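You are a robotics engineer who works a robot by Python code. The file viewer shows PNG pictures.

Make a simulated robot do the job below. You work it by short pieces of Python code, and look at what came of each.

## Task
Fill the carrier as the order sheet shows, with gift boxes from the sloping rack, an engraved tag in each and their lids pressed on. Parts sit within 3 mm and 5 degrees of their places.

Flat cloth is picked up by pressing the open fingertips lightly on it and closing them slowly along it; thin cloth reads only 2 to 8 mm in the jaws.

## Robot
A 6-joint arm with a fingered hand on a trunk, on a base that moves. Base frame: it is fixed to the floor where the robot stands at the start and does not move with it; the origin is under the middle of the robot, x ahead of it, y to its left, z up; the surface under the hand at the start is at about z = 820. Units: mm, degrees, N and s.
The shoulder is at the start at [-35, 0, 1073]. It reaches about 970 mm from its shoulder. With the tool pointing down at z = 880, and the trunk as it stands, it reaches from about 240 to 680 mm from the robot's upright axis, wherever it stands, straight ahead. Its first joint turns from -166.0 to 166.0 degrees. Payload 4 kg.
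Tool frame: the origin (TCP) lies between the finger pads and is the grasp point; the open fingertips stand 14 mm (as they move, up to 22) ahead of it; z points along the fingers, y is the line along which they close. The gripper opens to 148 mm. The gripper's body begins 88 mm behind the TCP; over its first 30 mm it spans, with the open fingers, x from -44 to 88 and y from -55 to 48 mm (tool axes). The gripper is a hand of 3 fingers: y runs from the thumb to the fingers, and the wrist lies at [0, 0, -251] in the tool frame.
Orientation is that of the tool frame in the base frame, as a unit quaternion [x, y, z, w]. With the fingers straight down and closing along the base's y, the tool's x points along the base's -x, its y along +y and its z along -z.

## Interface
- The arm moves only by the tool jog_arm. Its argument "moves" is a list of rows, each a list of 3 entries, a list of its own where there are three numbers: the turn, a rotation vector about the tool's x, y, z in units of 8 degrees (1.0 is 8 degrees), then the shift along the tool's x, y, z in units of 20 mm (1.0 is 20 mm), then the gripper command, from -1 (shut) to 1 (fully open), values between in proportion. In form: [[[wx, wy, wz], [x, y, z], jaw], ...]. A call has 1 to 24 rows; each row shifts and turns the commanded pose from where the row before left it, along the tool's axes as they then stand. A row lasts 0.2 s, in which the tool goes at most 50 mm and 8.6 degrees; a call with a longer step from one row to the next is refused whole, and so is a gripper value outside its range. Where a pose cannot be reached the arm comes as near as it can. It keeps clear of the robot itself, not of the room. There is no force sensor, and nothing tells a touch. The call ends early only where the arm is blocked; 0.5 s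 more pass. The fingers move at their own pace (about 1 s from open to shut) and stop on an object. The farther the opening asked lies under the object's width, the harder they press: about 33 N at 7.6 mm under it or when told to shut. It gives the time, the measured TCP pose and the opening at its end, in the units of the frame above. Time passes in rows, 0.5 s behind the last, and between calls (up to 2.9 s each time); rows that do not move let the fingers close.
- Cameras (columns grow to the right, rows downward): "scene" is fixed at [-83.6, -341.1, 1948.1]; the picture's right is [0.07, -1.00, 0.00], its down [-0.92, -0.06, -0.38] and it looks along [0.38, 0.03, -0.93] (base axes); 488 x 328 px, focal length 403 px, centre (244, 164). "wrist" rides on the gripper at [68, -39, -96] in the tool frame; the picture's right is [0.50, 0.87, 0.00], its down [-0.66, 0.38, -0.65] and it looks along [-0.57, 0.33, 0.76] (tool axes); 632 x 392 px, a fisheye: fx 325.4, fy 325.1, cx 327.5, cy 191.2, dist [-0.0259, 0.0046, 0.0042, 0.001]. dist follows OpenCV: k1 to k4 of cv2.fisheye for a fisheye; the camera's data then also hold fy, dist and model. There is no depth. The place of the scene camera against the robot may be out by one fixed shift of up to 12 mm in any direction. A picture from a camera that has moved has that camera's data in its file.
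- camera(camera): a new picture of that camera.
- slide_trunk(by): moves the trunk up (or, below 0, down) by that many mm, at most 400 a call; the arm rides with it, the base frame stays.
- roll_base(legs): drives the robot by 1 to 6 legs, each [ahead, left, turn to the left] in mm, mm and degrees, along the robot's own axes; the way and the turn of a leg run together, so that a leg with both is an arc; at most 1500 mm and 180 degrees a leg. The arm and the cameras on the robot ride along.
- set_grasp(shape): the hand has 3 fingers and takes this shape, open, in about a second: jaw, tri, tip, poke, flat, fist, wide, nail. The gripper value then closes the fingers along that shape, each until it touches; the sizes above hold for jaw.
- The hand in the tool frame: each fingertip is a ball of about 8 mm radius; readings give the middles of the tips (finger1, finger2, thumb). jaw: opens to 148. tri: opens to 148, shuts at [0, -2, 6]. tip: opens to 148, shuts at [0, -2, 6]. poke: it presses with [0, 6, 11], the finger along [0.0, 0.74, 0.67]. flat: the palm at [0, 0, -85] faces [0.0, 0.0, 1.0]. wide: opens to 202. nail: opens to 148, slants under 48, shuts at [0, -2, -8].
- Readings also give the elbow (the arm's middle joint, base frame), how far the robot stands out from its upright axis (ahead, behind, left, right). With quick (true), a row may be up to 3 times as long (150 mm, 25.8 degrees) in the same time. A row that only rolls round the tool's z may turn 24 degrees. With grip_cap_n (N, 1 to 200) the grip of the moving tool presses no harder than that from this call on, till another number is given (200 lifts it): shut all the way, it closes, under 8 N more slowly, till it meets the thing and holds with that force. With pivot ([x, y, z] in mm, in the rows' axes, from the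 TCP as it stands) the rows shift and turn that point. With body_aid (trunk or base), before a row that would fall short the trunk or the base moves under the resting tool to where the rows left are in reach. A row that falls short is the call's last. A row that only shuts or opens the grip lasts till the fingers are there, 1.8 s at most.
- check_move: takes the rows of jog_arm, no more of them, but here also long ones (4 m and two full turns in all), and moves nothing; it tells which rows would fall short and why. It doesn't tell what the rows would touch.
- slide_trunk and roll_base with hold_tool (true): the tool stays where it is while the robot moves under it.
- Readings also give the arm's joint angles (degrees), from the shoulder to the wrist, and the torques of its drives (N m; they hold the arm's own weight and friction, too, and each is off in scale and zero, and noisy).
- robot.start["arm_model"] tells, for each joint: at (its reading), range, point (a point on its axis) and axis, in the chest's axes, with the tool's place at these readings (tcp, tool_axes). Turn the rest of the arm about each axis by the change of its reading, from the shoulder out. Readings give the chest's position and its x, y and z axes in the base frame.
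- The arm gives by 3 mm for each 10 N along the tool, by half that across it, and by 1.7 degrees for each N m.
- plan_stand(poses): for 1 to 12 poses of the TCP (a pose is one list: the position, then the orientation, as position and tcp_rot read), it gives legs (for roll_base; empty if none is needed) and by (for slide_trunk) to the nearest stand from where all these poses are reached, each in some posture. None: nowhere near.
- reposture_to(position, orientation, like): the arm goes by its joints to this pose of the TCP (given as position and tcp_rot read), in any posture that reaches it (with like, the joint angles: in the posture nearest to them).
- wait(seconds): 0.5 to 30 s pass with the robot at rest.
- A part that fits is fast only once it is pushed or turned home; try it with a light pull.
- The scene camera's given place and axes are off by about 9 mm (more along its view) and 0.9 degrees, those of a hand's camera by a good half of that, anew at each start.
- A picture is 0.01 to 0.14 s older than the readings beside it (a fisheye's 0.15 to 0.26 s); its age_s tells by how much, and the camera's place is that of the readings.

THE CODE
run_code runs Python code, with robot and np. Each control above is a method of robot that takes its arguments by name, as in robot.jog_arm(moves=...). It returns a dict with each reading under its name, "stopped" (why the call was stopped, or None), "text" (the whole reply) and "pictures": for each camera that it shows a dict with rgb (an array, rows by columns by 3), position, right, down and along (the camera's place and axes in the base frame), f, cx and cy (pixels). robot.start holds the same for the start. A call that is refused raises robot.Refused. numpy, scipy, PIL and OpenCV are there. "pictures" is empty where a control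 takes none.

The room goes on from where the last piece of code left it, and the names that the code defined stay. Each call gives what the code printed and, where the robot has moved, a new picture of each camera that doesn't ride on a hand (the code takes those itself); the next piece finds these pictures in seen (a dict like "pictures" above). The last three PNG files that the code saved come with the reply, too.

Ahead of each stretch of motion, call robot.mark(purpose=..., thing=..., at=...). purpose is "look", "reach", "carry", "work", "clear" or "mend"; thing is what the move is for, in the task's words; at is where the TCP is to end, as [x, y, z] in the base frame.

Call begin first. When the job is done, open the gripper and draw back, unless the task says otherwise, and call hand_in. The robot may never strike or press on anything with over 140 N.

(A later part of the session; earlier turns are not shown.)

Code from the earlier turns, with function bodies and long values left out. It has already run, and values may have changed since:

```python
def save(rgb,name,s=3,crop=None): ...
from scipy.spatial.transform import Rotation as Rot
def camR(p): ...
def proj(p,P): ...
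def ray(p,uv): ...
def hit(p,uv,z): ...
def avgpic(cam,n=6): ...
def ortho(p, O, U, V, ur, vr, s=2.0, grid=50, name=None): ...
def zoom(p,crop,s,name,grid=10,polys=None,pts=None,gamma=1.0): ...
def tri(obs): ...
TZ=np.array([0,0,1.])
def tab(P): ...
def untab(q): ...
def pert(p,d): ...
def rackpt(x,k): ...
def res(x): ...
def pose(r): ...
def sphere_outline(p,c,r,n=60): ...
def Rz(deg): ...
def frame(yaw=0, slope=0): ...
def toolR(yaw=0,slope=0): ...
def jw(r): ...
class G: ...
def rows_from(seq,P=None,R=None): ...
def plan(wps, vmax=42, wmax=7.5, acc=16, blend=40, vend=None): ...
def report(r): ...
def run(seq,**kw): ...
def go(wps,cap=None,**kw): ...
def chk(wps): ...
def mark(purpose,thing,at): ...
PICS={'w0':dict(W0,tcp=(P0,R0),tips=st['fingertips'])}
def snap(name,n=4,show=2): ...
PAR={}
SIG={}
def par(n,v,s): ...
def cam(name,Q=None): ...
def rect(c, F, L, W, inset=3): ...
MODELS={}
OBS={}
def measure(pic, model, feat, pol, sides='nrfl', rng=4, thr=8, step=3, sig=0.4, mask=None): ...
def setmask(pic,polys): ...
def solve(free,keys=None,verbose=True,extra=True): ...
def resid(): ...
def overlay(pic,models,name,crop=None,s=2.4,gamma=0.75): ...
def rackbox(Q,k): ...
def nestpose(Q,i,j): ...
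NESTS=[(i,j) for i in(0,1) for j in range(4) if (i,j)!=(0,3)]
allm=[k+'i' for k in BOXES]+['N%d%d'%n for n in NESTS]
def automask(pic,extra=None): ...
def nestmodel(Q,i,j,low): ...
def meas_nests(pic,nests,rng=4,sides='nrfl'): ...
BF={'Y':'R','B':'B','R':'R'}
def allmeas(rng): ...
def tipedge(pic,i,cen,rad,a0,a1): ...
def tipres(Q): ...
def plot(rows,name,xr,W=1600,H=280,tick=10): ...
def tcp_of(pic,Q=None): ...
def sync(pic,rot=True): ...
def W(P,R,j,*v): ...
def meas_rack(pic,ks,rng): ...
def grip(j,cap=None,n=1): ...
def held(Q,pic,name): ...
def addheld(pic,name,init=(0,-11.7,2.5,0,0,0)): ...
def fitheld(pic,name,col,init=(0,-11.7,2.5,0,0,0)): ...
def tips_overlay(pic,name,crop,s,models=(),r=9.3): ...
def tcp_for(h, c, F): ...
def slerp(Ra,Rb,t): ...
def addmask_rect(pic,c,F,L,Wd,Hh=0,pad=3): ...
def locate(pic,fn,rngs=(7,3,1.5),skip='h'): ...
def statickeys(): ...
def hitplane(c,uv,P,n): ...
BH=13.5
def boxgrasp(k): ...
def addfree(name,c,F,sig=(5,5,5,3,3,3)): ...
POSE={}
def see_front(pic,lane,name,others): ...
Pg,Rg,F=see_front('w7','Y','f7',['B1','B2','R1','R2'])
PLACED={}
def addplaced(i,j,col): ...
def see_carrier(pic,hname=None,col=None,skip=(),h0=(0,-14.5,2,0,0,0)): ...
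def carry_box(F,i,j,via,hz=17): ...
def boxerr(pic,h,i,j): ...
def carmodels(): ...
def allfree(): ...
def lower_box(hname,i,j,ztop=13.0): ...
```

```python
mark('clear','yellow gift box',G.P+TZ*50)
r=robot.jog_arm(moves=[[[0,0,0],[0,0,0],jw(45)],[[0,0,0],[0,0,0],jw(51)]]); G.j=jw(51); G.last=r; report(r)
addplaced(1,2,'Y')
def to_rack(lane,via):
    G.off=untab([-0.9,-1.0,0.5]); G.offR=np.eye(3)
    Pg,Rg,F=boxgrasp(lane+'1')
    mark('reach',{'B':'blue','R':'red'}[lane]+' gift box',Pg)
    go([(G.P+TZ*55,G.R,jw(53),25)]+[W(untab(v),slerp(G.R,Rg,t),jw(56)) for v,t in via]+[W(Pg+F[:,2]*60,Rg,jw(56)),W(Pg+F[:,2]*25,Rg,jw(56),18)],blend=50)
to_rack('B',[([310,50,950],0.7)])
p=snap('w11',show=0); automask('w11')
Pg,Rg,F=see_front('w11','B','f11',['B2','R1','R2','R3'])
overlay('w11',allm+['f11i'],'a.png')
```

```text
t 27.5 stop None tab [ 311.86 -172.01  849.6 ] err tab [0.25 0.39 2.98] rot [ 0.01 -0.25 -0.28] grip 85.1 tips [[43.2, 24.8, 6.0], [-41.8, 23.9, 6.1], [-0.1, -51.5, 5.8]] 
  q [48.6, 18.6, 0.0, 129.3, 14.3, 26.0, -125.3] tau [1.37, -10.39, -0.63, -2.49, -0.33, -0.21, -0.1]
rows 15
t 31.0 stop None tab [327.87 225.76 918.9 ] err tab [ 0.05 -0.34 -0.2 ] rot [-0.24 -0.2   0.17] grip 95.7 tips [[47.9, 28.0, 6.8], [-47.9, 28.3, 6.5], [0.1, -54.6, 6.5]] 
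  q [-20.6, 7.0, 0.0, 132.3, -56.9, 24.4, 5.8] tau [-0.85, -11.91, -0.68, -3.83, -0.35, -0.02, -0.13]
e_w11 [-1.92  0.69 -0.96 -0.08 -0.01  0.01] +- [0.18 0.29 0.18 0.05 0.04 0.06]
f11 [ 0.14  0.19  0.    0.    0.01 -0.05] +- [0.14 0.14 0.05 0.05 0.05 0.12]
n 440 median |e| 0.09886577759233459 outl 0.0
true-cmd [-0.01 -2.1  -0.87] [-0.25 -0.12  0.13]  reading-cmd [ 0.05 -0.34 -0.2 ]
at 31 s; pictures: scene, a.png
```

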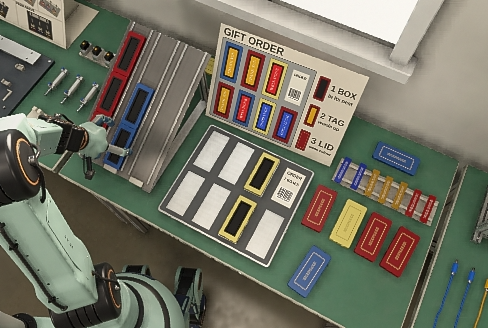

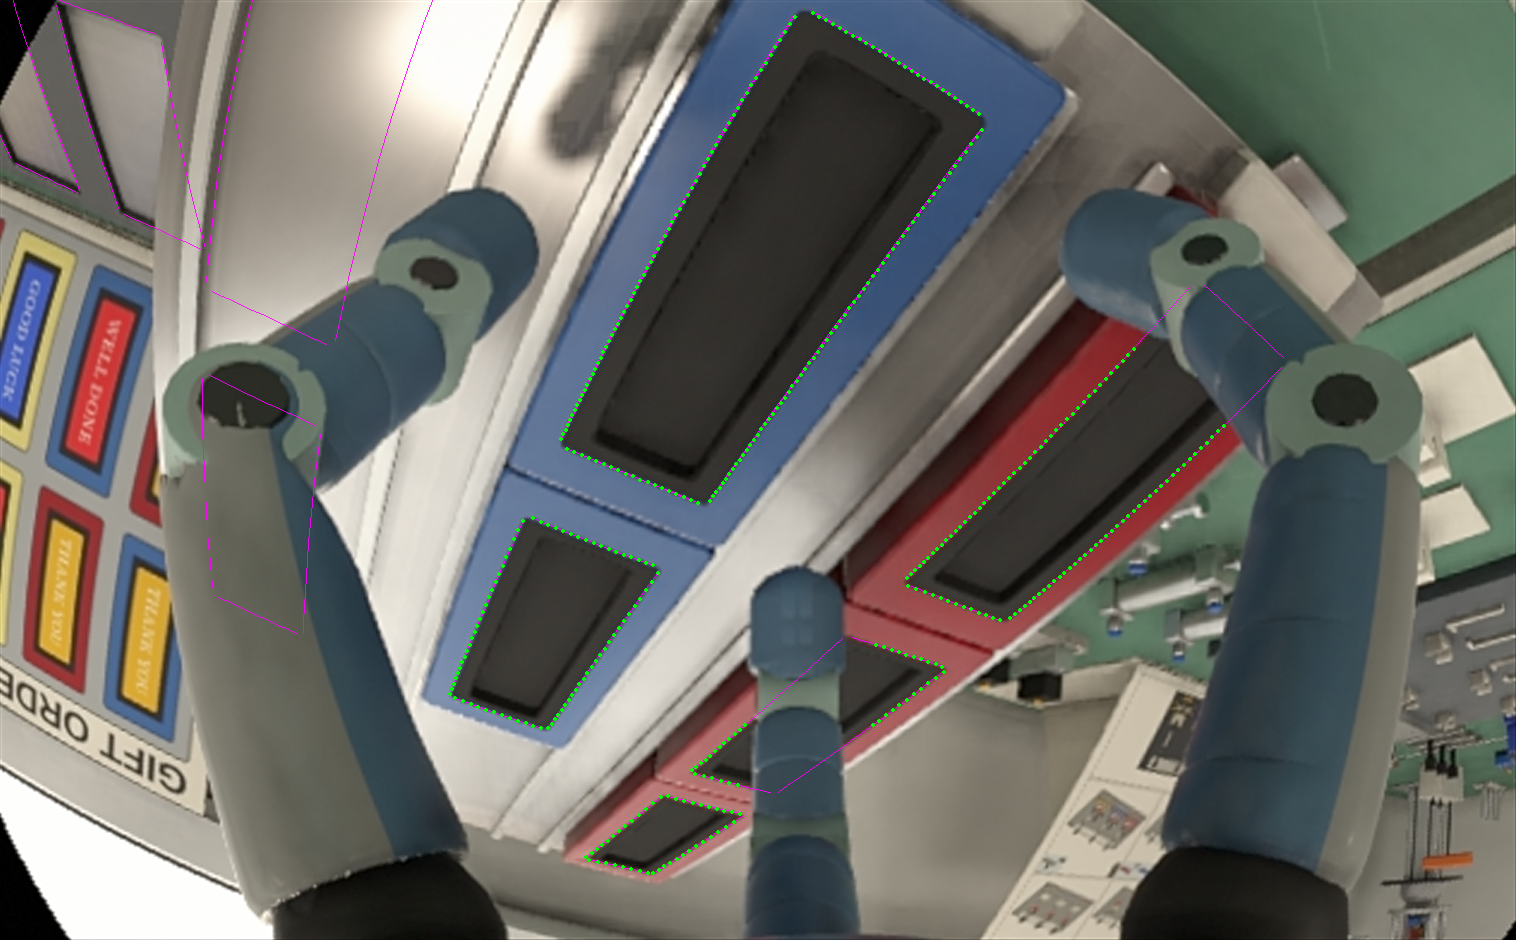

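```python
def grasp_box(Pg,Rg,F,lane,n):
    mark('reach',{'B':'blue','R':'red'}[lane]+' gift box',Pg)
    seq=plan([W(Pg+F[:,2]*0.7,Rg,jw(56))],vmax=12); seq+=[seq[-1]]
    seq.append((seq[-1][0],seq[-1][1],jw(39)))
    r=run(seq,grip_cap_n=15)
    p=snap('w%d'%n,show=0); automask('w%d'%n); fitheld('w%d'%n,'h%d'%n,lane)
    h=PAR['h%d'%n]; return 55<r['grip_width']<76 and abs(h[0])<3 and abs(h[1]+13)<4 and 0<h[2]<4.2 and np.abs(h[3:]).max()<3
def carry_box(F,i,j,via,hz=18):
    c,Fn=nestpose(PAR,i,j); lift=(G.P+F[:,2]*45,G.R,G.j,16)
    G.off=untab([-0.5,-0.5,1.5]); G.offR=np.eye(3)
    Ph,Rh=tcp_for(np.array([0.3,-12,2.5,-1,0,0]),c+TZ*(12+hz),Fn)
    go([lift]+[W(untab(v),slerp(G.R,Rh,t),G.j) for v,t in via]+[W(Ph+TZ*30,Rh,G.j),W(Ph,Rh,G.j,14)],vmax=36,acc=12,blend=45)
def hover_box(n,lane,i,j):
    snap('w%d'%n,show=0); see_carrier('w%d'%n,'h%d'%n,lane,skip=[(i,j)],h0=(0,-12,2.5,0,0,0)); boxerr('w%d'%n,'h%d'%n,i,j)
    overlay('w%d'%n,carmodels()+['h%di'%n],'a.png')
ok=grasp_box(Pg,Rg,F,'B',12); print(ok)
if ok:
    mark('carry','blue gift box',nestpose(PAR,0,0)[0]+TZ*15)
    carry_box(F,0,0,[([322,50,945],0.4),([385,-8,915],0.9)])
    hover_box(13,'B',0,0)
else: tips_overlay('w12','a.png',(170,0,480,280),4,['h12i'])
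```

```text
t 33.6 stop None tab [337.69 226.   897.6 ] err tab [ 0.77 -0.63 -0.73] rot [-0.09 -0.02 -0.25] grip 62.5 tips [[23.7, 20.2, 4.0], [-23.1, 20.2, 4.5], [-0.2, -44.0, 6.6]] 
  q [-19.2, 10.5, 0.0, 131.6, -62.0, 22.0, 10.9] tau [-0.65, -12.38, -0.65, -3.81, -0.21, 0.09, -0.16]
h12 [  1.07 -11.09   2.06  -0.72   0.34  -0.43] +- [0.09 0.08 0.29 0.52 0.26 0.1 ]
n 190 median |e| 0.07279061068455465 outl 0.0
True
rows 16
t 37.3 stop None tab [468.71  -4.36 865.6 ] err tab [1.15 0.12 1.2 ] rot [-0.03 -0.11  0.02] grip 65.0 tips [[26.6, 17.7, 3.9], [-26.8, 19.2, 4.5], [0.3, -45.7, 6.1]] 
  q [22.5, 26.4, 0.0, 104.4, 4.1, 40.1, -90.4] tau [1.15, -18.43, -0.51, -4.3, -0.17, -0.13, -0.1]
h13 [  1.7  -13.1    3.22   0.32   0.53  -1.22] +- [0.08 0.07 0.28 0.53 0.25 0.1 ]
n 198 median |e| 0.06468998316817698 outl 0.0
e_w13 [-1.92  0.19  1.86 -0.08  0.16  0.06] +- [0.8  0.46 0.64 0.21 0.2  0.15]
P02 [0.16 0.8  0.02] +- [0.12 0.06 0.12]
P12 [0. 0. 0.] +- [1.5 1.5 1.5]
n 266 median |e| 0.10653514731968164 outl 0.0
true-cmd [ 0.01 -1.28  2.79] [-0.1  -0.13 -0.02]  reading-cmd [1.15 0.12 1.2 ]
box in nest [-0.87 -1.89 30.6 ] [-1.41  0.42  1.2 ]
at 37 s; pictures: scene, a.png
```

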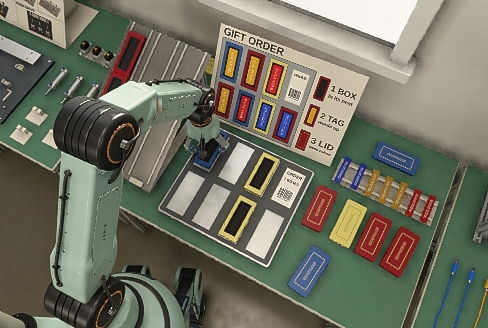

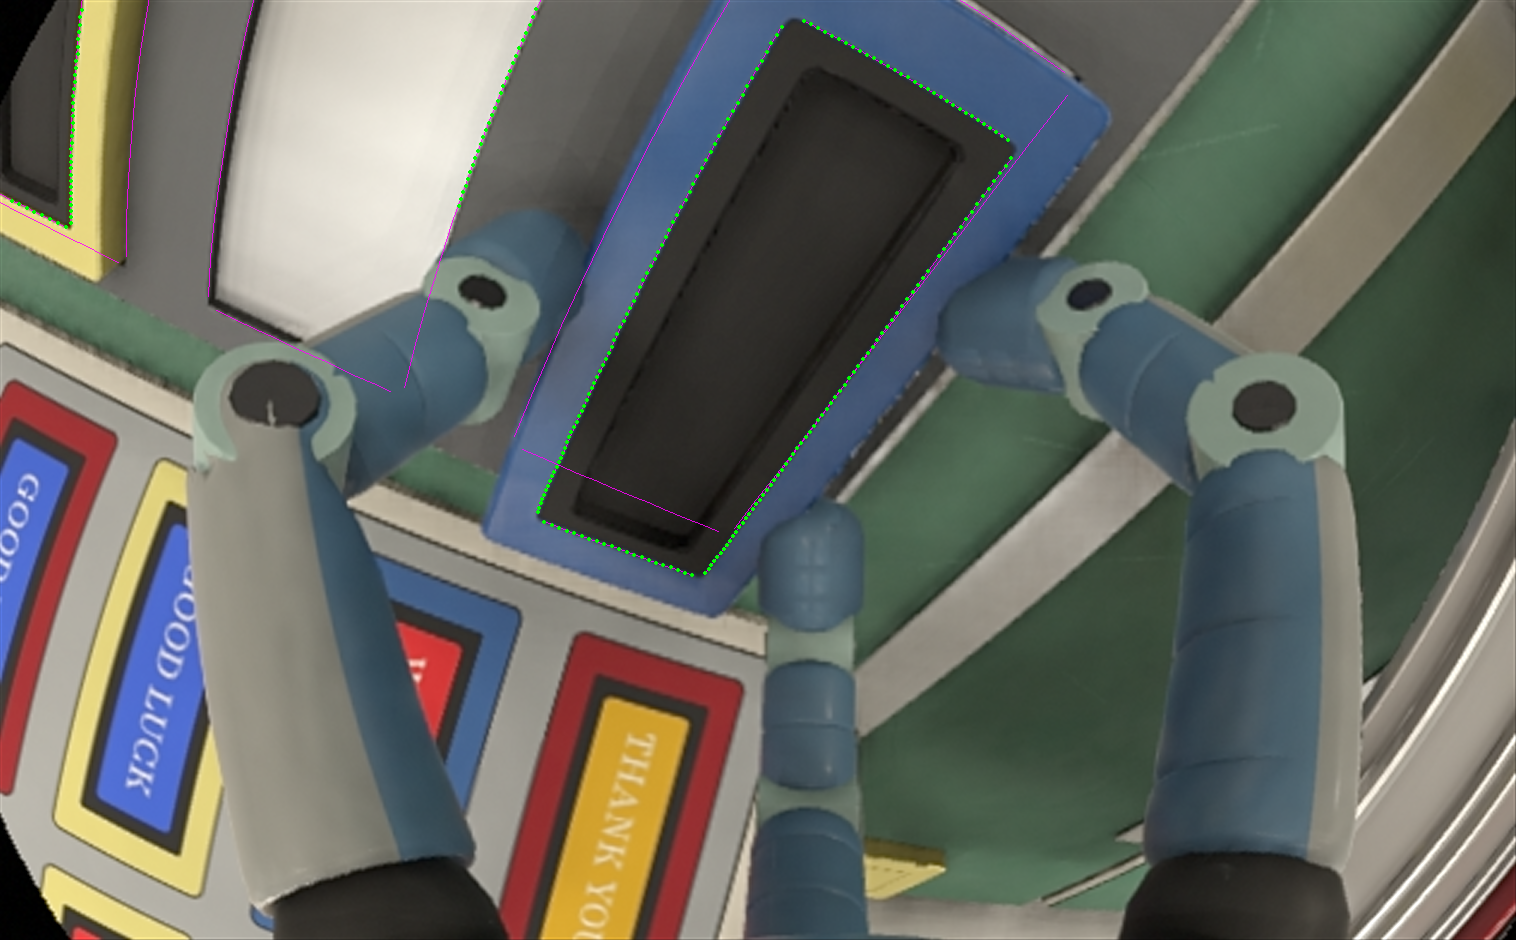

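```python
def refine_target(pic,i,j):
    # the target nest's own near/right top edges where they show beside the held box
    m=PICS[pic]['mask'].copy(); automask(pic); addmask_rect(pic,*held(PAR,pic,'h'+pic[1:]),126.8,54,15,1)
    old=SIG['e_'+pic].copy(); SIG['e_'+pic]=old*3
    for rng in(2.5,1.5):
        meas_nests(pic,[(i,j)],rng,'nr')
        solve(['e_'+pic],[k for k in OBS if k[0]==pic and not k[1].startswith('h')],extra=False,verbose=rng<2)
    SIG['e_'+pic]=old; PICS[pic]['mask']=m; sync(pic)
refine_target('w13',0,0); resid(); boxerr('w13','h13',0,0)
overlay('w13',['N00','F00','N01','F01'],'a.png',(250,0,500,160),6)
```

```text
e_w13 [-0.96 -0.08  1.66 -0.06  0.21 -0.16] +- [0.48 0.42 0.63 0.21 0.2  0.06]
n 120 median |e| 0.18911288104600366 outl 0.0
true-cmd [ 1.04 -1.41  2.52] [-0.1  -0.07 -0.24]  reading-cmd [1.15 0.12 1.2 ]

 ('w13', 'N01') l:28 0.05  
 ('w13', 'F01') r:44 0.27  
 ('w13', 'P02i') f:8 0.06  l:33 0.30  
 ('w13', 'F00') n:7 0.02  
box in nest [ 0.11 -1.98 30.34] [-1.42  0.48  0.98]
at 37 s; pictures: a.png
```

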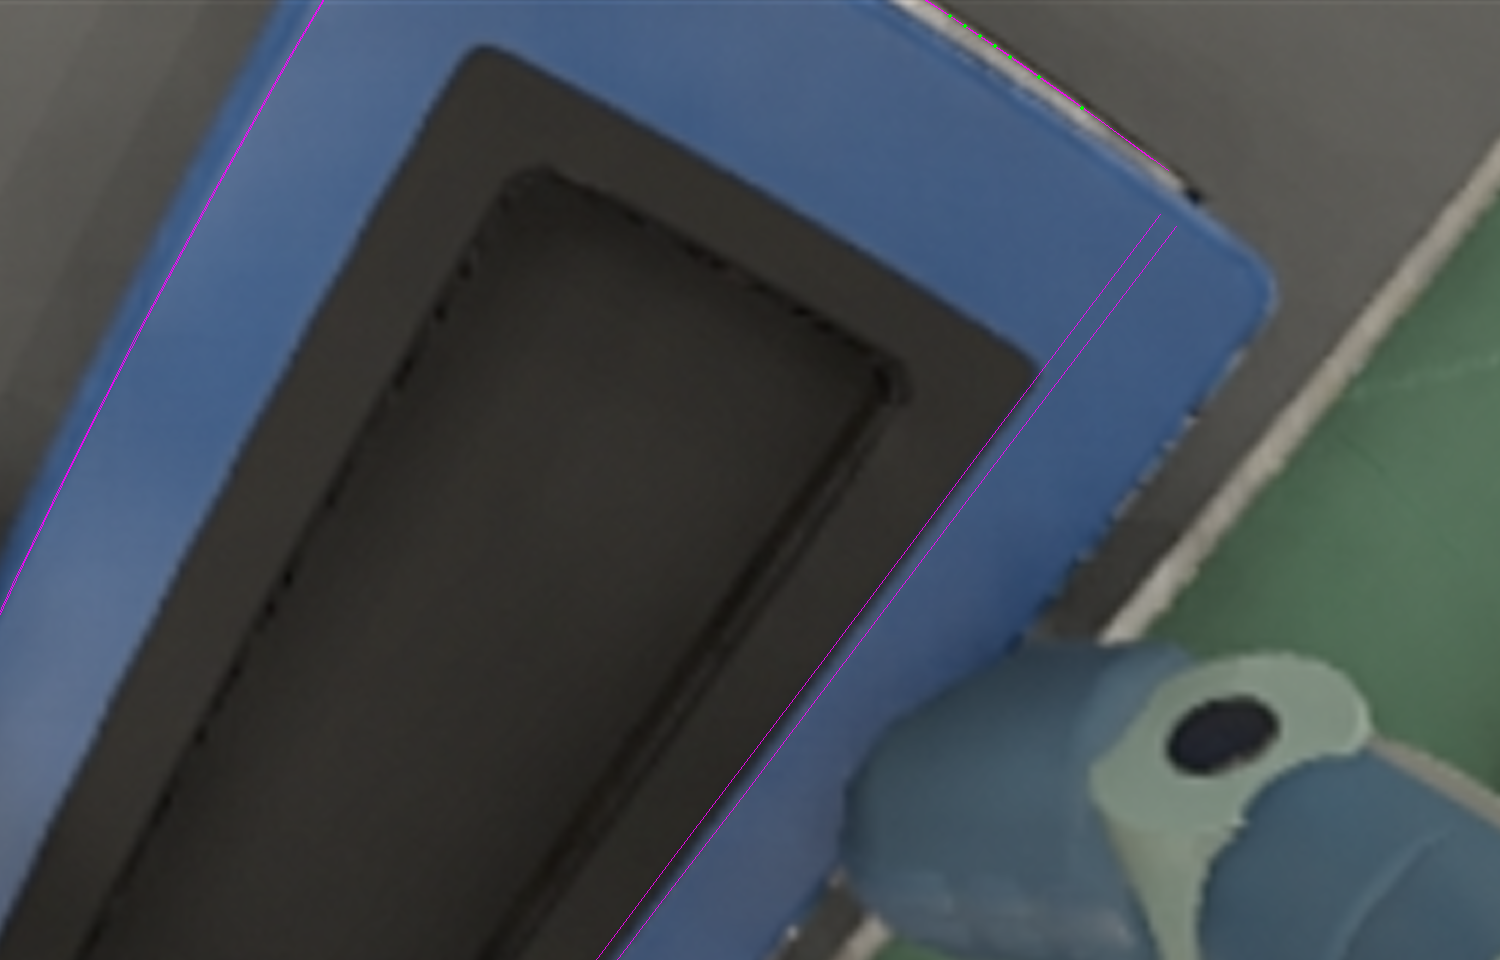

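```python
def seat_box(n,lane,i,j):
    run(lower_box('h%d'%(n-1),i,j,12.5))
    pic='w%d'%n; snap(pic,show=0); see_carrier(pic,'h%d'%n,lane,skip=[(i,j)],h0=PAR['h%d'%(n-1)]); refine_target(pic,i,j); boxerr(pic,'h%d'%n,i,j)
    overlay(pic,carmodels()+['h%di'%n],'a.png')
seat_box(14,'B',0,0)
```

```text
t 38.4 stop None tab [468.4   -2.64 848.2 ] err tab [ 0.7  -0.04  1.33] rot [-0.29 -0.22  0.19] grip 64.7 tips [[26.6, 17.7, 3.9], [-26.8, 19.2, 4.5], [0.3, -45.7, 6.1]] 
  q [22.8, 28.0, 0.0, 105.0, 6.2, 37.5, -91.5] tau [0.96, -17.61, -0.56, -3.61, -0.17, -0.03, -0.1]
h14 [  1.66 -13.02   3.19   0.36   0.6   -1.14] +- [0.08 0.07 0.29 0.53 0.26 0.1 ]
n 193 median |e| 0.06649958227651606 outl 0.0
e_w14 [-0.03 -0.12  2.32 -0.18  0.02  0.1 ] +- [1.64 0.83 0.64 0.21 0.21 0.17]
P02 [0.18 0.84 0.08] +- [0.09 0.06 0.11]
P12 [0. 0. 0.] +- [1.5 1.5 1.5]
n 299 median |e| 0.12148322480766913 outl 0.0
true-cmd [ 1.83 -1.44  4.95] [-0.35 -0.32  0.1 ]  reading-cmd [ 0.7  -0.04  1.33]
e_w14 [-0.73  0.43  1.75 -0.35  0.08  0.08] +- [0.41 0.28 0.39 0.15 0.2  0.1 ]
n 145 median |e| 0.11777126830270075 outl 0.0
true-cmd [ 1.   -1.54  4.27] [-0.53 -0.33  0.07]  reading-cmd [ 0.7  -0.04  1.33]
box in nest [ 0.08 -0.08 14.37] [-0.58 -0.1   0.23]
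at 38 s; pictures: scene, a.png
```

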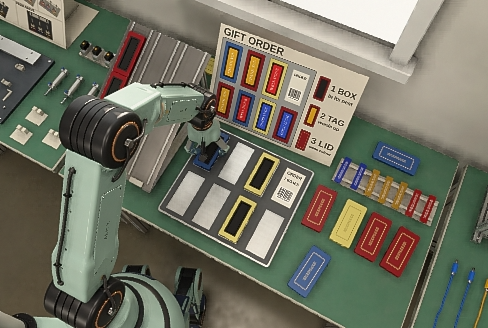

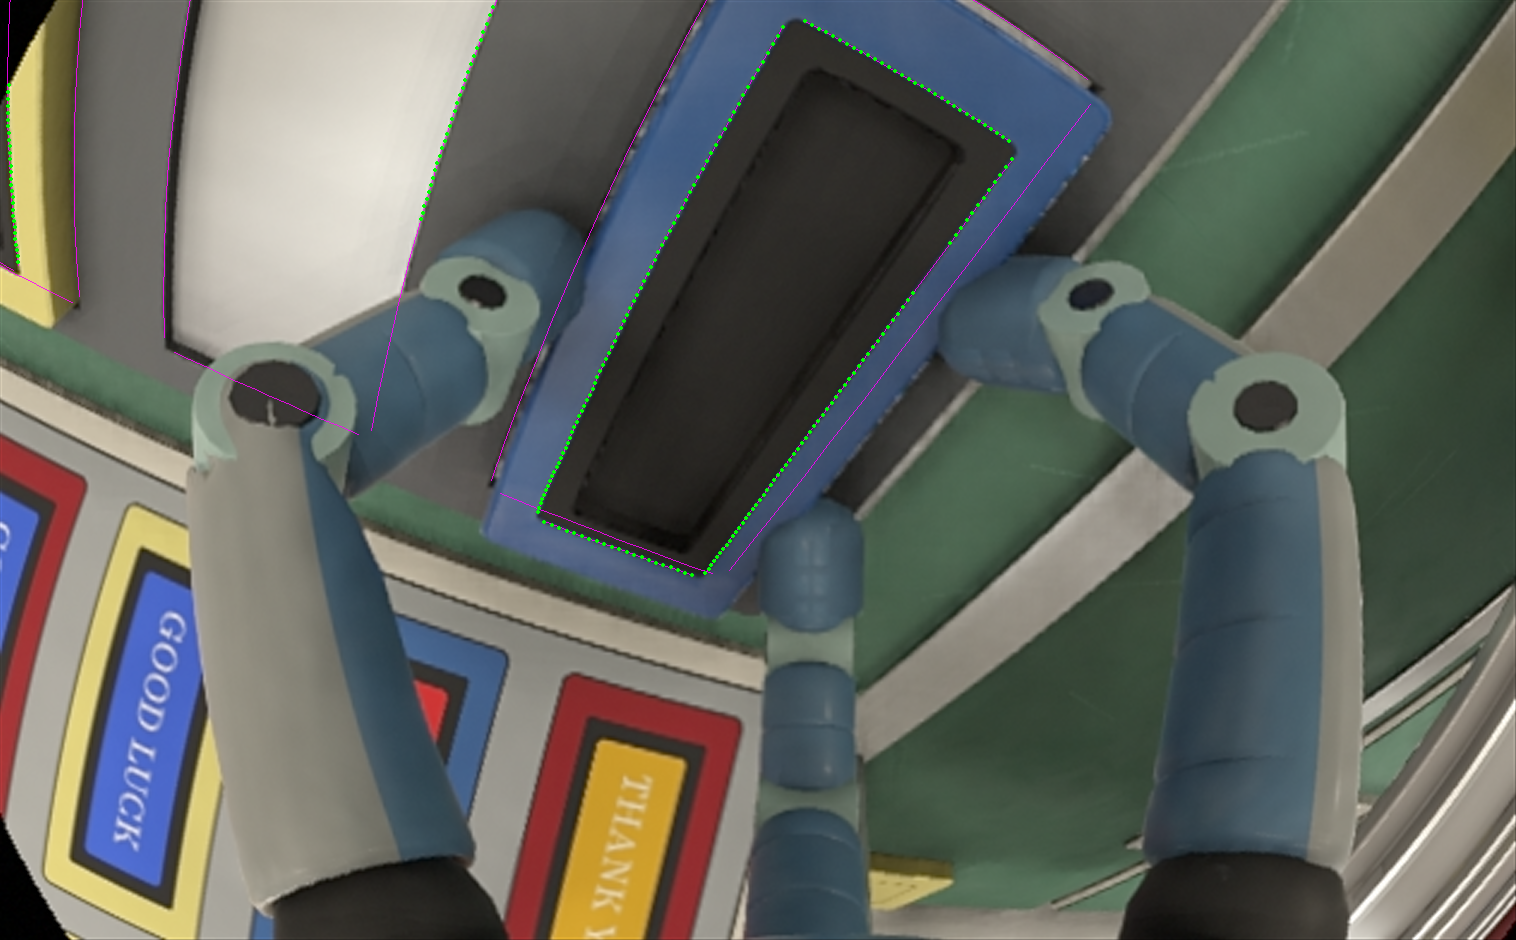

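```python
def release_box(col,dz=0):
    if dz: 
        seq=[(G.P-TZ*dz,G.R,G.j)]; seq+=[seq[0],(seq[0][0],seq[0][1],jw(50))]; run(seq)
        mark('clear',col+' gift box',G.P+TZ*50)
    else:
        mark('clear',col+' gift box',G.P+TZ*50); grip(jw(50))
release_box('blue',1.3); addplaced(0,0,'B')
G.off=untab([-0.3,-1.8,-0.3]); G.offR=np.eye(3)
def to_rack(lane,via,off=(-0.3,-1.8,-0.3)):
    G.off=untab(off); G.offR=np.eye(3)
    Pg,Rg,F=boxgrasp(lane+'1')
    mark('reach',{'B':'blue','R':'red'}[lane]+' gift box',Pg)
    go([(G.P+TZ*50,G.R,jw(52),25)]+[W(untab(v),slerp(G.R,Rg,t),jw(56)) for v,t in via]+[W(Pg+F[:,2]*60,Rg,jw(56)),W(Pg+F[:,2]*25,Rg,jw(56),18)],blend=50)
to_rack('B',[([360,-10,935],0.3),([318,90,955],0.8)])
p=snap('w15',show=0); automask('w15')
Pg,Rg,F=see_front('w15','B','f15',['R1','R2','R3'])
overlay('w15',['R1i','R2i','R3i','f15i','P00i'],'a.png')
```

```text
t 40.0 stop None tab [468.39  -2.87 848.  ] err tab [ 0.69 -0.26  2.43] rot [0.01 0.07 0.19] grip 90.2 tips [[49.9, 27.2, 4.7], [-49.2, 27.9, 5.4], [0.2, -51.5, 5.8]] 
  q [23.0, 28.2, 0.0, 104.7, 6.5, 38.0, -92.0] tau [0.88, -14.38, -0.51, -2.51, 0.01, 0.24, -0.16]
rows 13
t 43.0 stop None tab [326.92 226.44 919.1 ] err tab [-0.3  -0.46 -0.8 ] rot [-0.04  0.09  0.12] grip 95.3 tips [[49.1, 27.4, 5.3], [-48.1, 28.3, 5.3], [-0.5, -55.8, 6.2]] 
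  q [-20.8, 6.8, 0.0, 132.2, -55.8, 24.6, 4.8] tau [-0.3, -11.76, -0.53, -4.03, -0.36, -0.05, -0.14]
e_w15 [-3.03  1.01  2.92 -0.11 -0.01 -0.06] +- [0.29 0.4  0.25 0.09 0.05 0.08]
f15 [ 0.15 -0.04 -0.01  0.    0.02  0.01] +- [0.2  0.2  0.05 0.05 0.05 0.12]
n 350 median |e| 0.07785979331684248 outl 0.0
true-cmd [-2.18 -1.22  4.28] [-0.15 -0.01  0.12]  reading-cmd [-0.3  -0.46 -0.8 ]
at 43 s; pictures: scene, a.png
```

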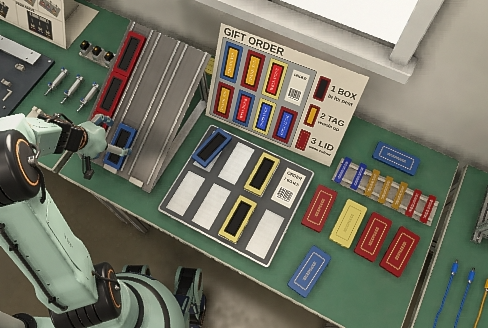

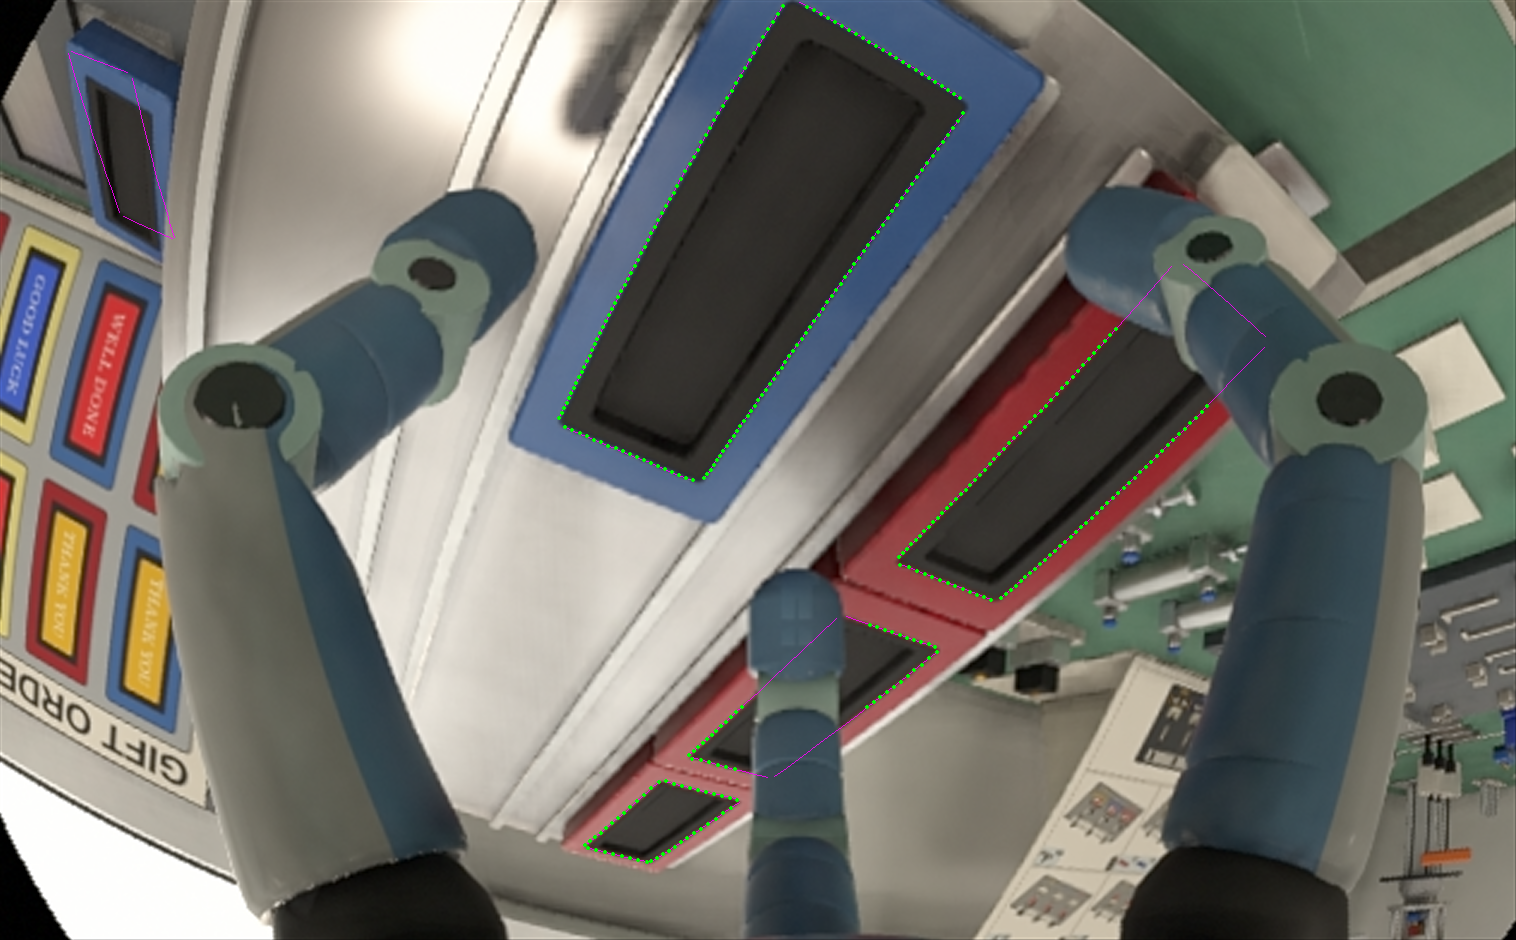

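```python
PICS['s3']=dict(avgpic('scene',6),scene=True)
p=snap('w16',show=0); automask('w16')
Pg,Rg,F=see_front('w16','B','f16',['R1','R2','R3'])
print(p['position'],PICS['w15']['position'])
overlay('s3',['N%d%d'%n for n in NESTS],'a.png',(150,105,320,275),7)
overlay('w16',['N00','N01'],'b.png',(0,0,110,130),8)
```

```text
e_w16 [-3.04  1.02  2.92 -0.11 -0.02 -0.06] +- [0.29 0.4  0.25 0.09 0.05 0.08]
f16 [ 0.15 -0.04 -0.01  0.    0.02  0.01] +- [0.2  0.2  0.05 0.05 0.05 0.12]
n 350 median |e| 0.07876495317690244 outl 0.0
true-cmd [-2.18 -1.22  4.28] [-0.15 -0.01  0.12]  reading-cmd [-0.3  -0.46 -0.8 ]
[283.   83.3 981.5] [283.   83.3 981.5]
at 43 s; pictures: a.png, b.png
```

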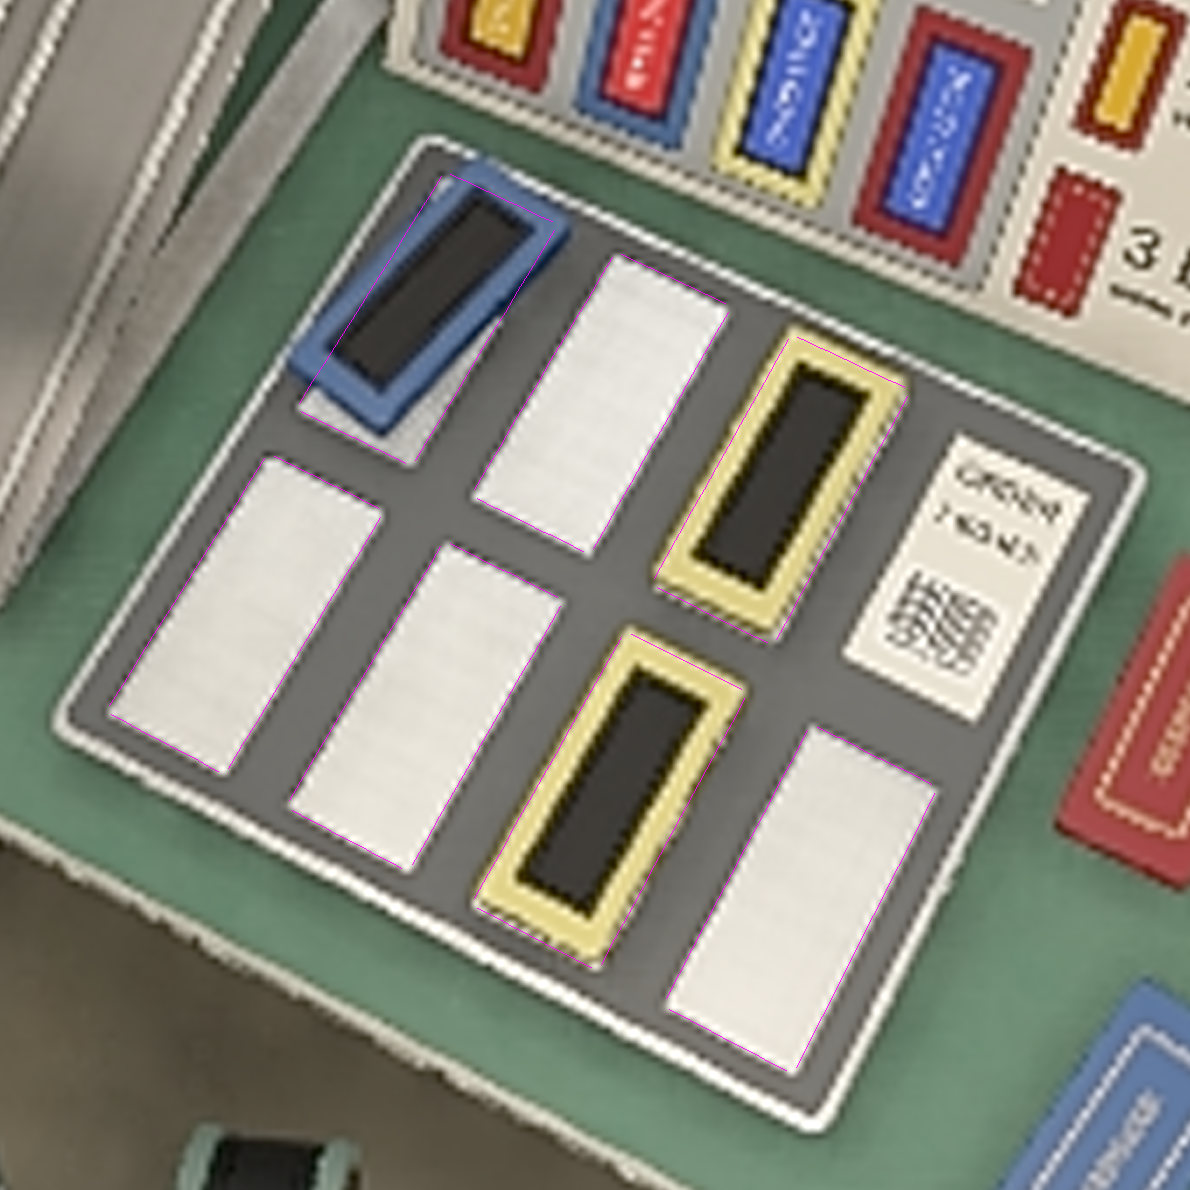

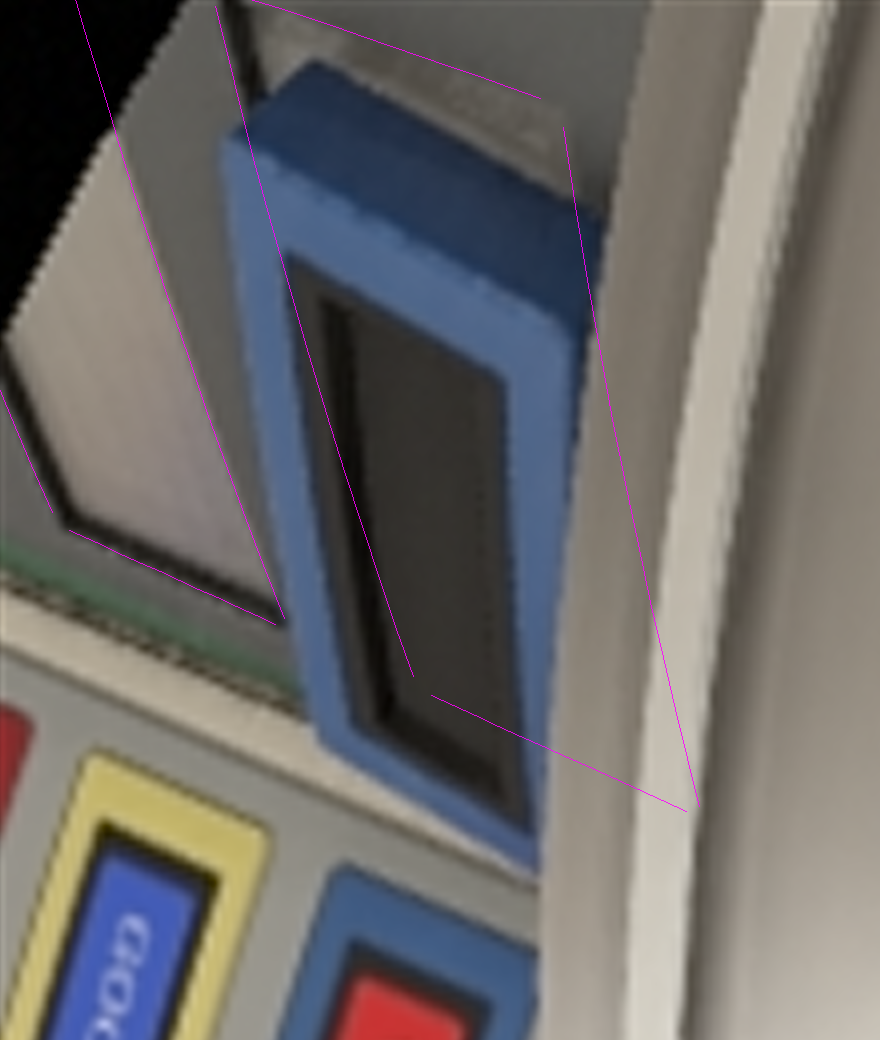

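```python
r=robot.wait(seconds=0.5); G.last=r; report(r)
p=snap('w17',show=0); automask('w17')
Pg,Rg,F=see_front('w17','B','f17',['R1','R2','R3'])
for k in list(OBS):
    if k[0] in('w15','w16'): del OBS[k]
del PLACED[(0,0)]
c,Fn=nestpose(PAR,0,0)
addfree('m00',c+Fn[:,0]*7+TZ*15,Fn@Rz(-11),sig=(10,10,3,3,3,6))
for rng in(3,2,1.2):
    measure('s3','m00i','B',-1,rng=rng,thr=8,step=2); measure('w17','m00i','B',-1,rng=rng*2,thr=8); solve(['m00'],[('s3','m00i'),('w17','m00i')],extra=False,verbose=rng<2)
bc,bF=POSE['m00'](PAR); print((bc-c)@Fn,Rot.from_matrix(Fn.T@bF).as_rotvec(degrees=True))
overlay('s3',['m00i'],'a.png',(180,115,240,175),10)
overlay('w17',['m00i'],'b.png',(0,0,110,130),6)
```

```text
t 43.5 stop None tab [326.74 226.36 919.5 ] err tab [-0.48 -0.54 -0.4 ] rot [-0.04  0.09  0.12] grip 95.3 tips [[49.1, 27.4, 5.3], [-48.1, 28.3, 5.3], [-0.5, -55.8, 6.2]] 
  q [-20.8, 6.7, 0.0, 132.2, -55.8, 24.5, 4.9] tau [-0.33, -11.77, -0.57, -3.94, -0.28, 0.03, -0.15]
e_w17 [-0.91 -0.1  -1.87 -0.08 -0.05 -0.01] +- [0.29 0.39 0.24 0.09 0.05 0.08]
f17 [ 0.22 -0.   -0.    0.    0.01  0.  ] +- [0.2  0.2  0.05 0.05 0.05 0.12]
n 357 median |e| 0.07278512873480912 outl 0.0
true-cmd [ 0.02 -1.41 -0.12] [-0.04 -0.08  0.17]  reading-cmd [-0.48 -0.54 -0.4 ]
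m00 [-1.04  1.52  0.65 -0.21  0.06 -0.8 ] +- [0.41 0.24 0.21 0.45 0.16 0.33]
n 92 median |e| 0.08572776767542925 outl 0.0
[ 6.27  1.69 15.65] [ -0.21   0.08 -11.8 ]
at 43 s; pictures: scene, a.png, b.png
```

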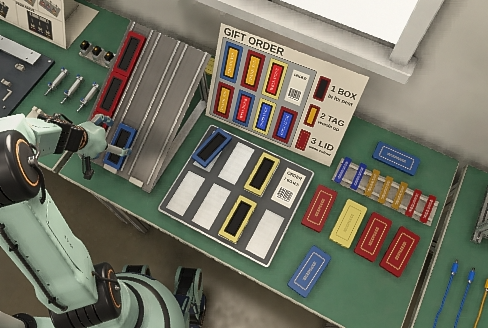

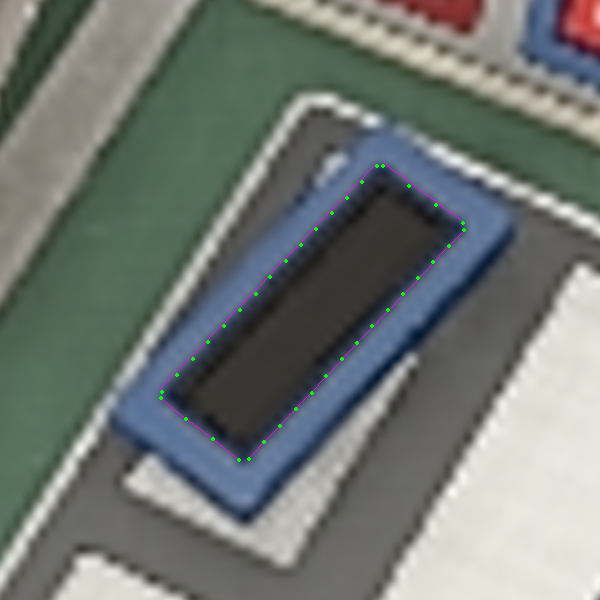

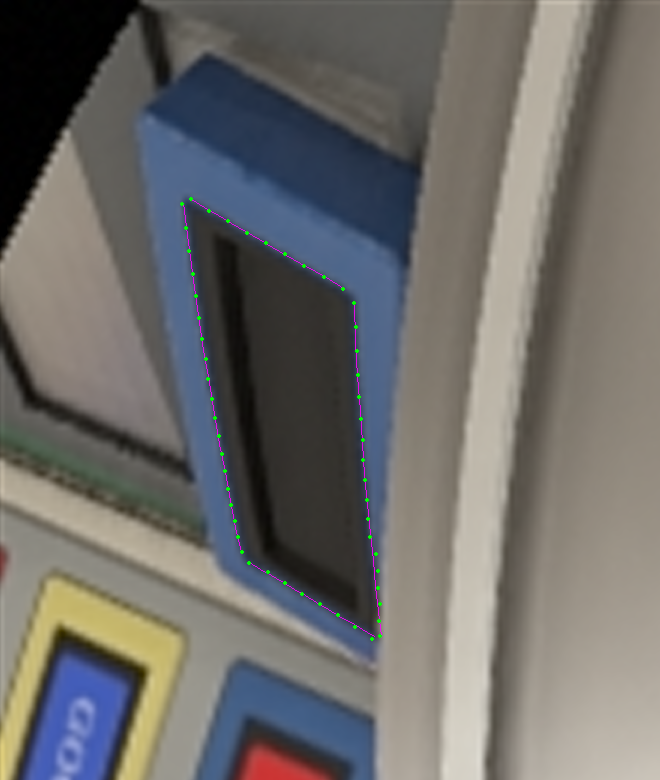

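```python
def go(wps,cap=None,rest=2,**kw):
    seq=plan(wps,**kw); seq+=[seq[-1]]*rest; print('rows',len(seq))
    return run(seq,**({'grip_cap_n':cap} if cap else {}))
def grasp_box(Pg,Rg,F,lane,n,purpose='reach'):
    mark(purpose,{'B':'blue','R':'red'}[lane]+' gift box',Pg)
    seq=plan([W(Pg+F[:,2]*0.3,Rg,jw(56))],vmax=12); seq+=[seq[-1]]
    seq.append((seq[-1][0],seq[-1][1],jw(36)))
    r=run(seq,grip_cap_n=15)
    p=snap('w%d'%n,show=0); automask('w%d'%n); fitheld('w%d'%n,'h%d'%n,lane)
    h=PAR['h%d'%n]; return 55<r['grip_width']<76 and abs(h[0])<3 and abs(h[1]+13)<4 and 0<h[2]<4.2 and np.abs(h[3:]).max()<3
ok=grasp_box(Pg,Rg,F,'B',18); print(ok)
if ok:
    mark('carry','blue gift box',nestpose(PAR,1,1)[0]+TZ*15)
    carry_box(F,1,1,[([312,50,940],0.5)])
    hover_box(19,'B',1,1)
else: tips_overlay('w18','a.png',(170,0,480,280),4,['h18i'])
```

```text
t 45.3 stop None tab [337.06 226.7  897.1 ] err tab [-0.06  0.95 -0.14] rot [0.03 0.03 0.31] grip 72.8 tips [[34.4, 23.9, 6.5], [-36.2, 24.0, 6.6], [0.5, -46.3, 5.4]] 
  q [-19.4, 10.6, 0.0, 131.8, -62.9, 21.9, 11.4] tau [0.89, -12.26, -0.68, -2.82, -0.24, 0.66, -0.2]
h18 [ -0.37 -11.72   2.66   0.08   0.3    0.13] +- [0.09 0.08 0.29 0.52 0.26 0.11]
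n 197 median |e| 0.06155671541202064 outl 0.0
True
rows 17
t 49.0 stop None tab [312.91 -87.16 865.6 ] err tab [-0.73 -0.82  1.2 ] rot [-0.08  0.11 -0.09] grip 64.6 tips [[22.7, 20.4, 3.0], [-25.1, 18.5, 3.4], [0.2, -44.8, 5.9]] 
  q [35.9, 12.7, 0.0, 133.5, 10.6, 26.2, -109.9] tau [1.15, -12.68, -0.67, -3.18, -0.13, -0.08, -0.11]
h19 [ -0.84 -12.1    2.    -0.4    0.49   1.91] +- [0.09 0.08 0.29 0.51 0.27 0.11]
n 191 median |e| 0.061654891254892076 outl 0.0
e_w19 [-0.87  0.68 -0.2  -0.23 -0.02 -0.01] +- [0.14 0.31 0.13 0.07 0.05 0.05]
P02 [0.18 0.84 0.09] +- [0.09 0.06 0.11]
P12 [ 0.    0.16 -0.55] +- [1.5  0.13 0.21]
n 509 median |e| 0.09663327987184145 outl 0.0019646365422396855
true-cmd [-0.61 -1.09  0.38] [ 0.02 -0.03 -0.16]  reading-cmd [-0.73 -0.82  1.2 ]
box in nest [ 1.01 -0.68 29.38] [-0.58  0.45 -2.07]
at 49 s; pictures: scene, a.png
```

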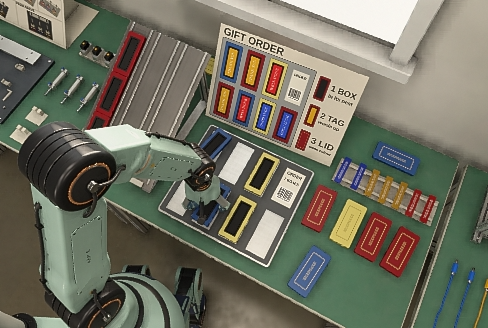

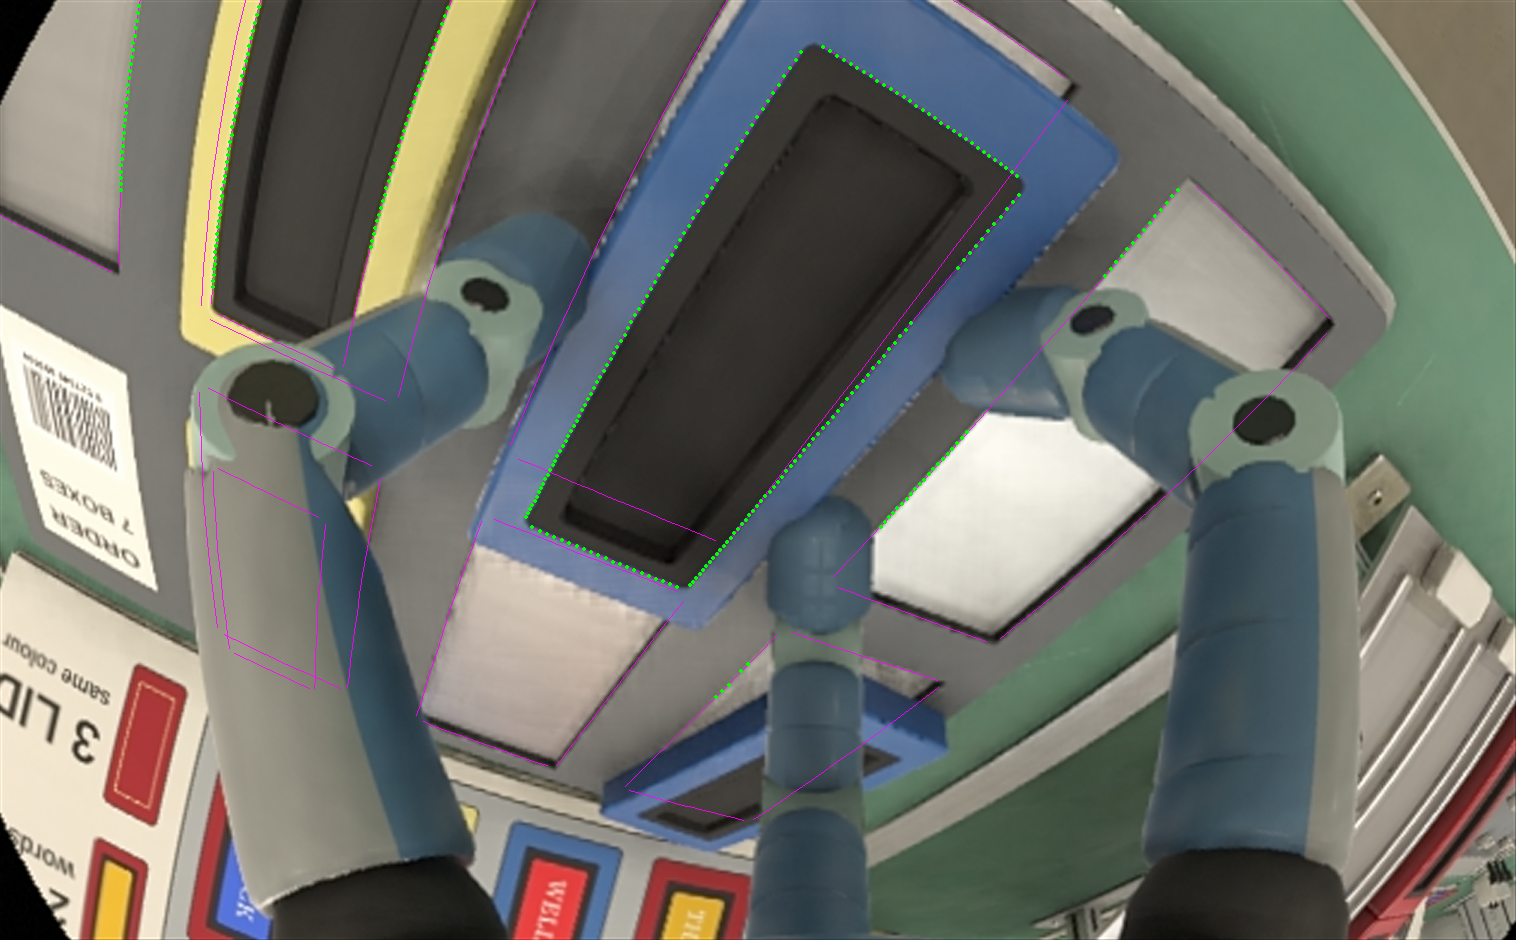

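```python
def seat_box(n,lane,i,j,ztop=12.5):
    seq=lower_box('h%d'%(n-1),i,j,ztop); run(seq+[seq[-1]])
    pic='w%d'%n; snap(pic,show=0); see_carrier(pic,'h%d'%n,lane,skip=[(i,j)]+G.skip,h0=PAR['h%d'%(n-1)]); refine_target(pic,i,j); boxerr(pic,'h%d'%n,i,j)
    overlay(pic,carmodels()+['h%di'%n],'a.png')
G.skip=[(0,0)]
seat_box(20,'B',1,1)
```

```text
t 50.1 stop None tab [312.86 -85.54 848.8 ] err tab [0.67 0.14 1.13] rot [-0.34 -0.12  0.07] grip 64.4 tips [[24.5, 21.4, 4.0], [-25.1, 18.5, 3.4], [0.2, -44.8, 5.9]] 
  q [35.8, 14.8, 0.0, 134.4, 13.5, 22.8, -114.9] tau [1.59, -12.79, -0.42, -2.62, -0.04, -0.19, -0.18]
h20 [ -0.65 -12.1    2.21  -0.08  -0.33   1.82] +- [0.09 0.08 0.29 0.52 0.27 0.11]
n 199 median |e| 0.05963005094224635 outl 0.0
e_w20 [ 0.17  0.21  1.35  0.   -0.02 -0.07] +- [0.13 0.21 0.11 0.05 0.05 0.04]
P02 [0.18 0.84 0.09] +- [0.09 0.06 0.11]
P12 [ 0.    0.17 -0.57] +- [1.5  0.06 0.13]
n 572 median |e| 0.09359224883474099 outl 0.0017482517482517483
true-cmd [ 0.63 -0.91  3.11] [-0.34 -0.26 -0.06]  reading-cmd [0.67 0.14 1.13]
e_w20 [ 0.21 -0.05  1.32  0.05 -0.03 -0.02] +- [0.11 0.14 0.1  0.04 0.04 0.03]
n 342 median |e| 0.12517788426130125 outl 0.0029239766081871343
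true-cmd [ 0.71 -1.01  3.09] [-0.3  -0.25 -0.02]  reading-cmd [0.67 0.14 1.13]
box in nest [ 1.17  0.09 15.06] [-0.45 -0.96  0.23]
at 50 s; pictures: scene, a.png
```

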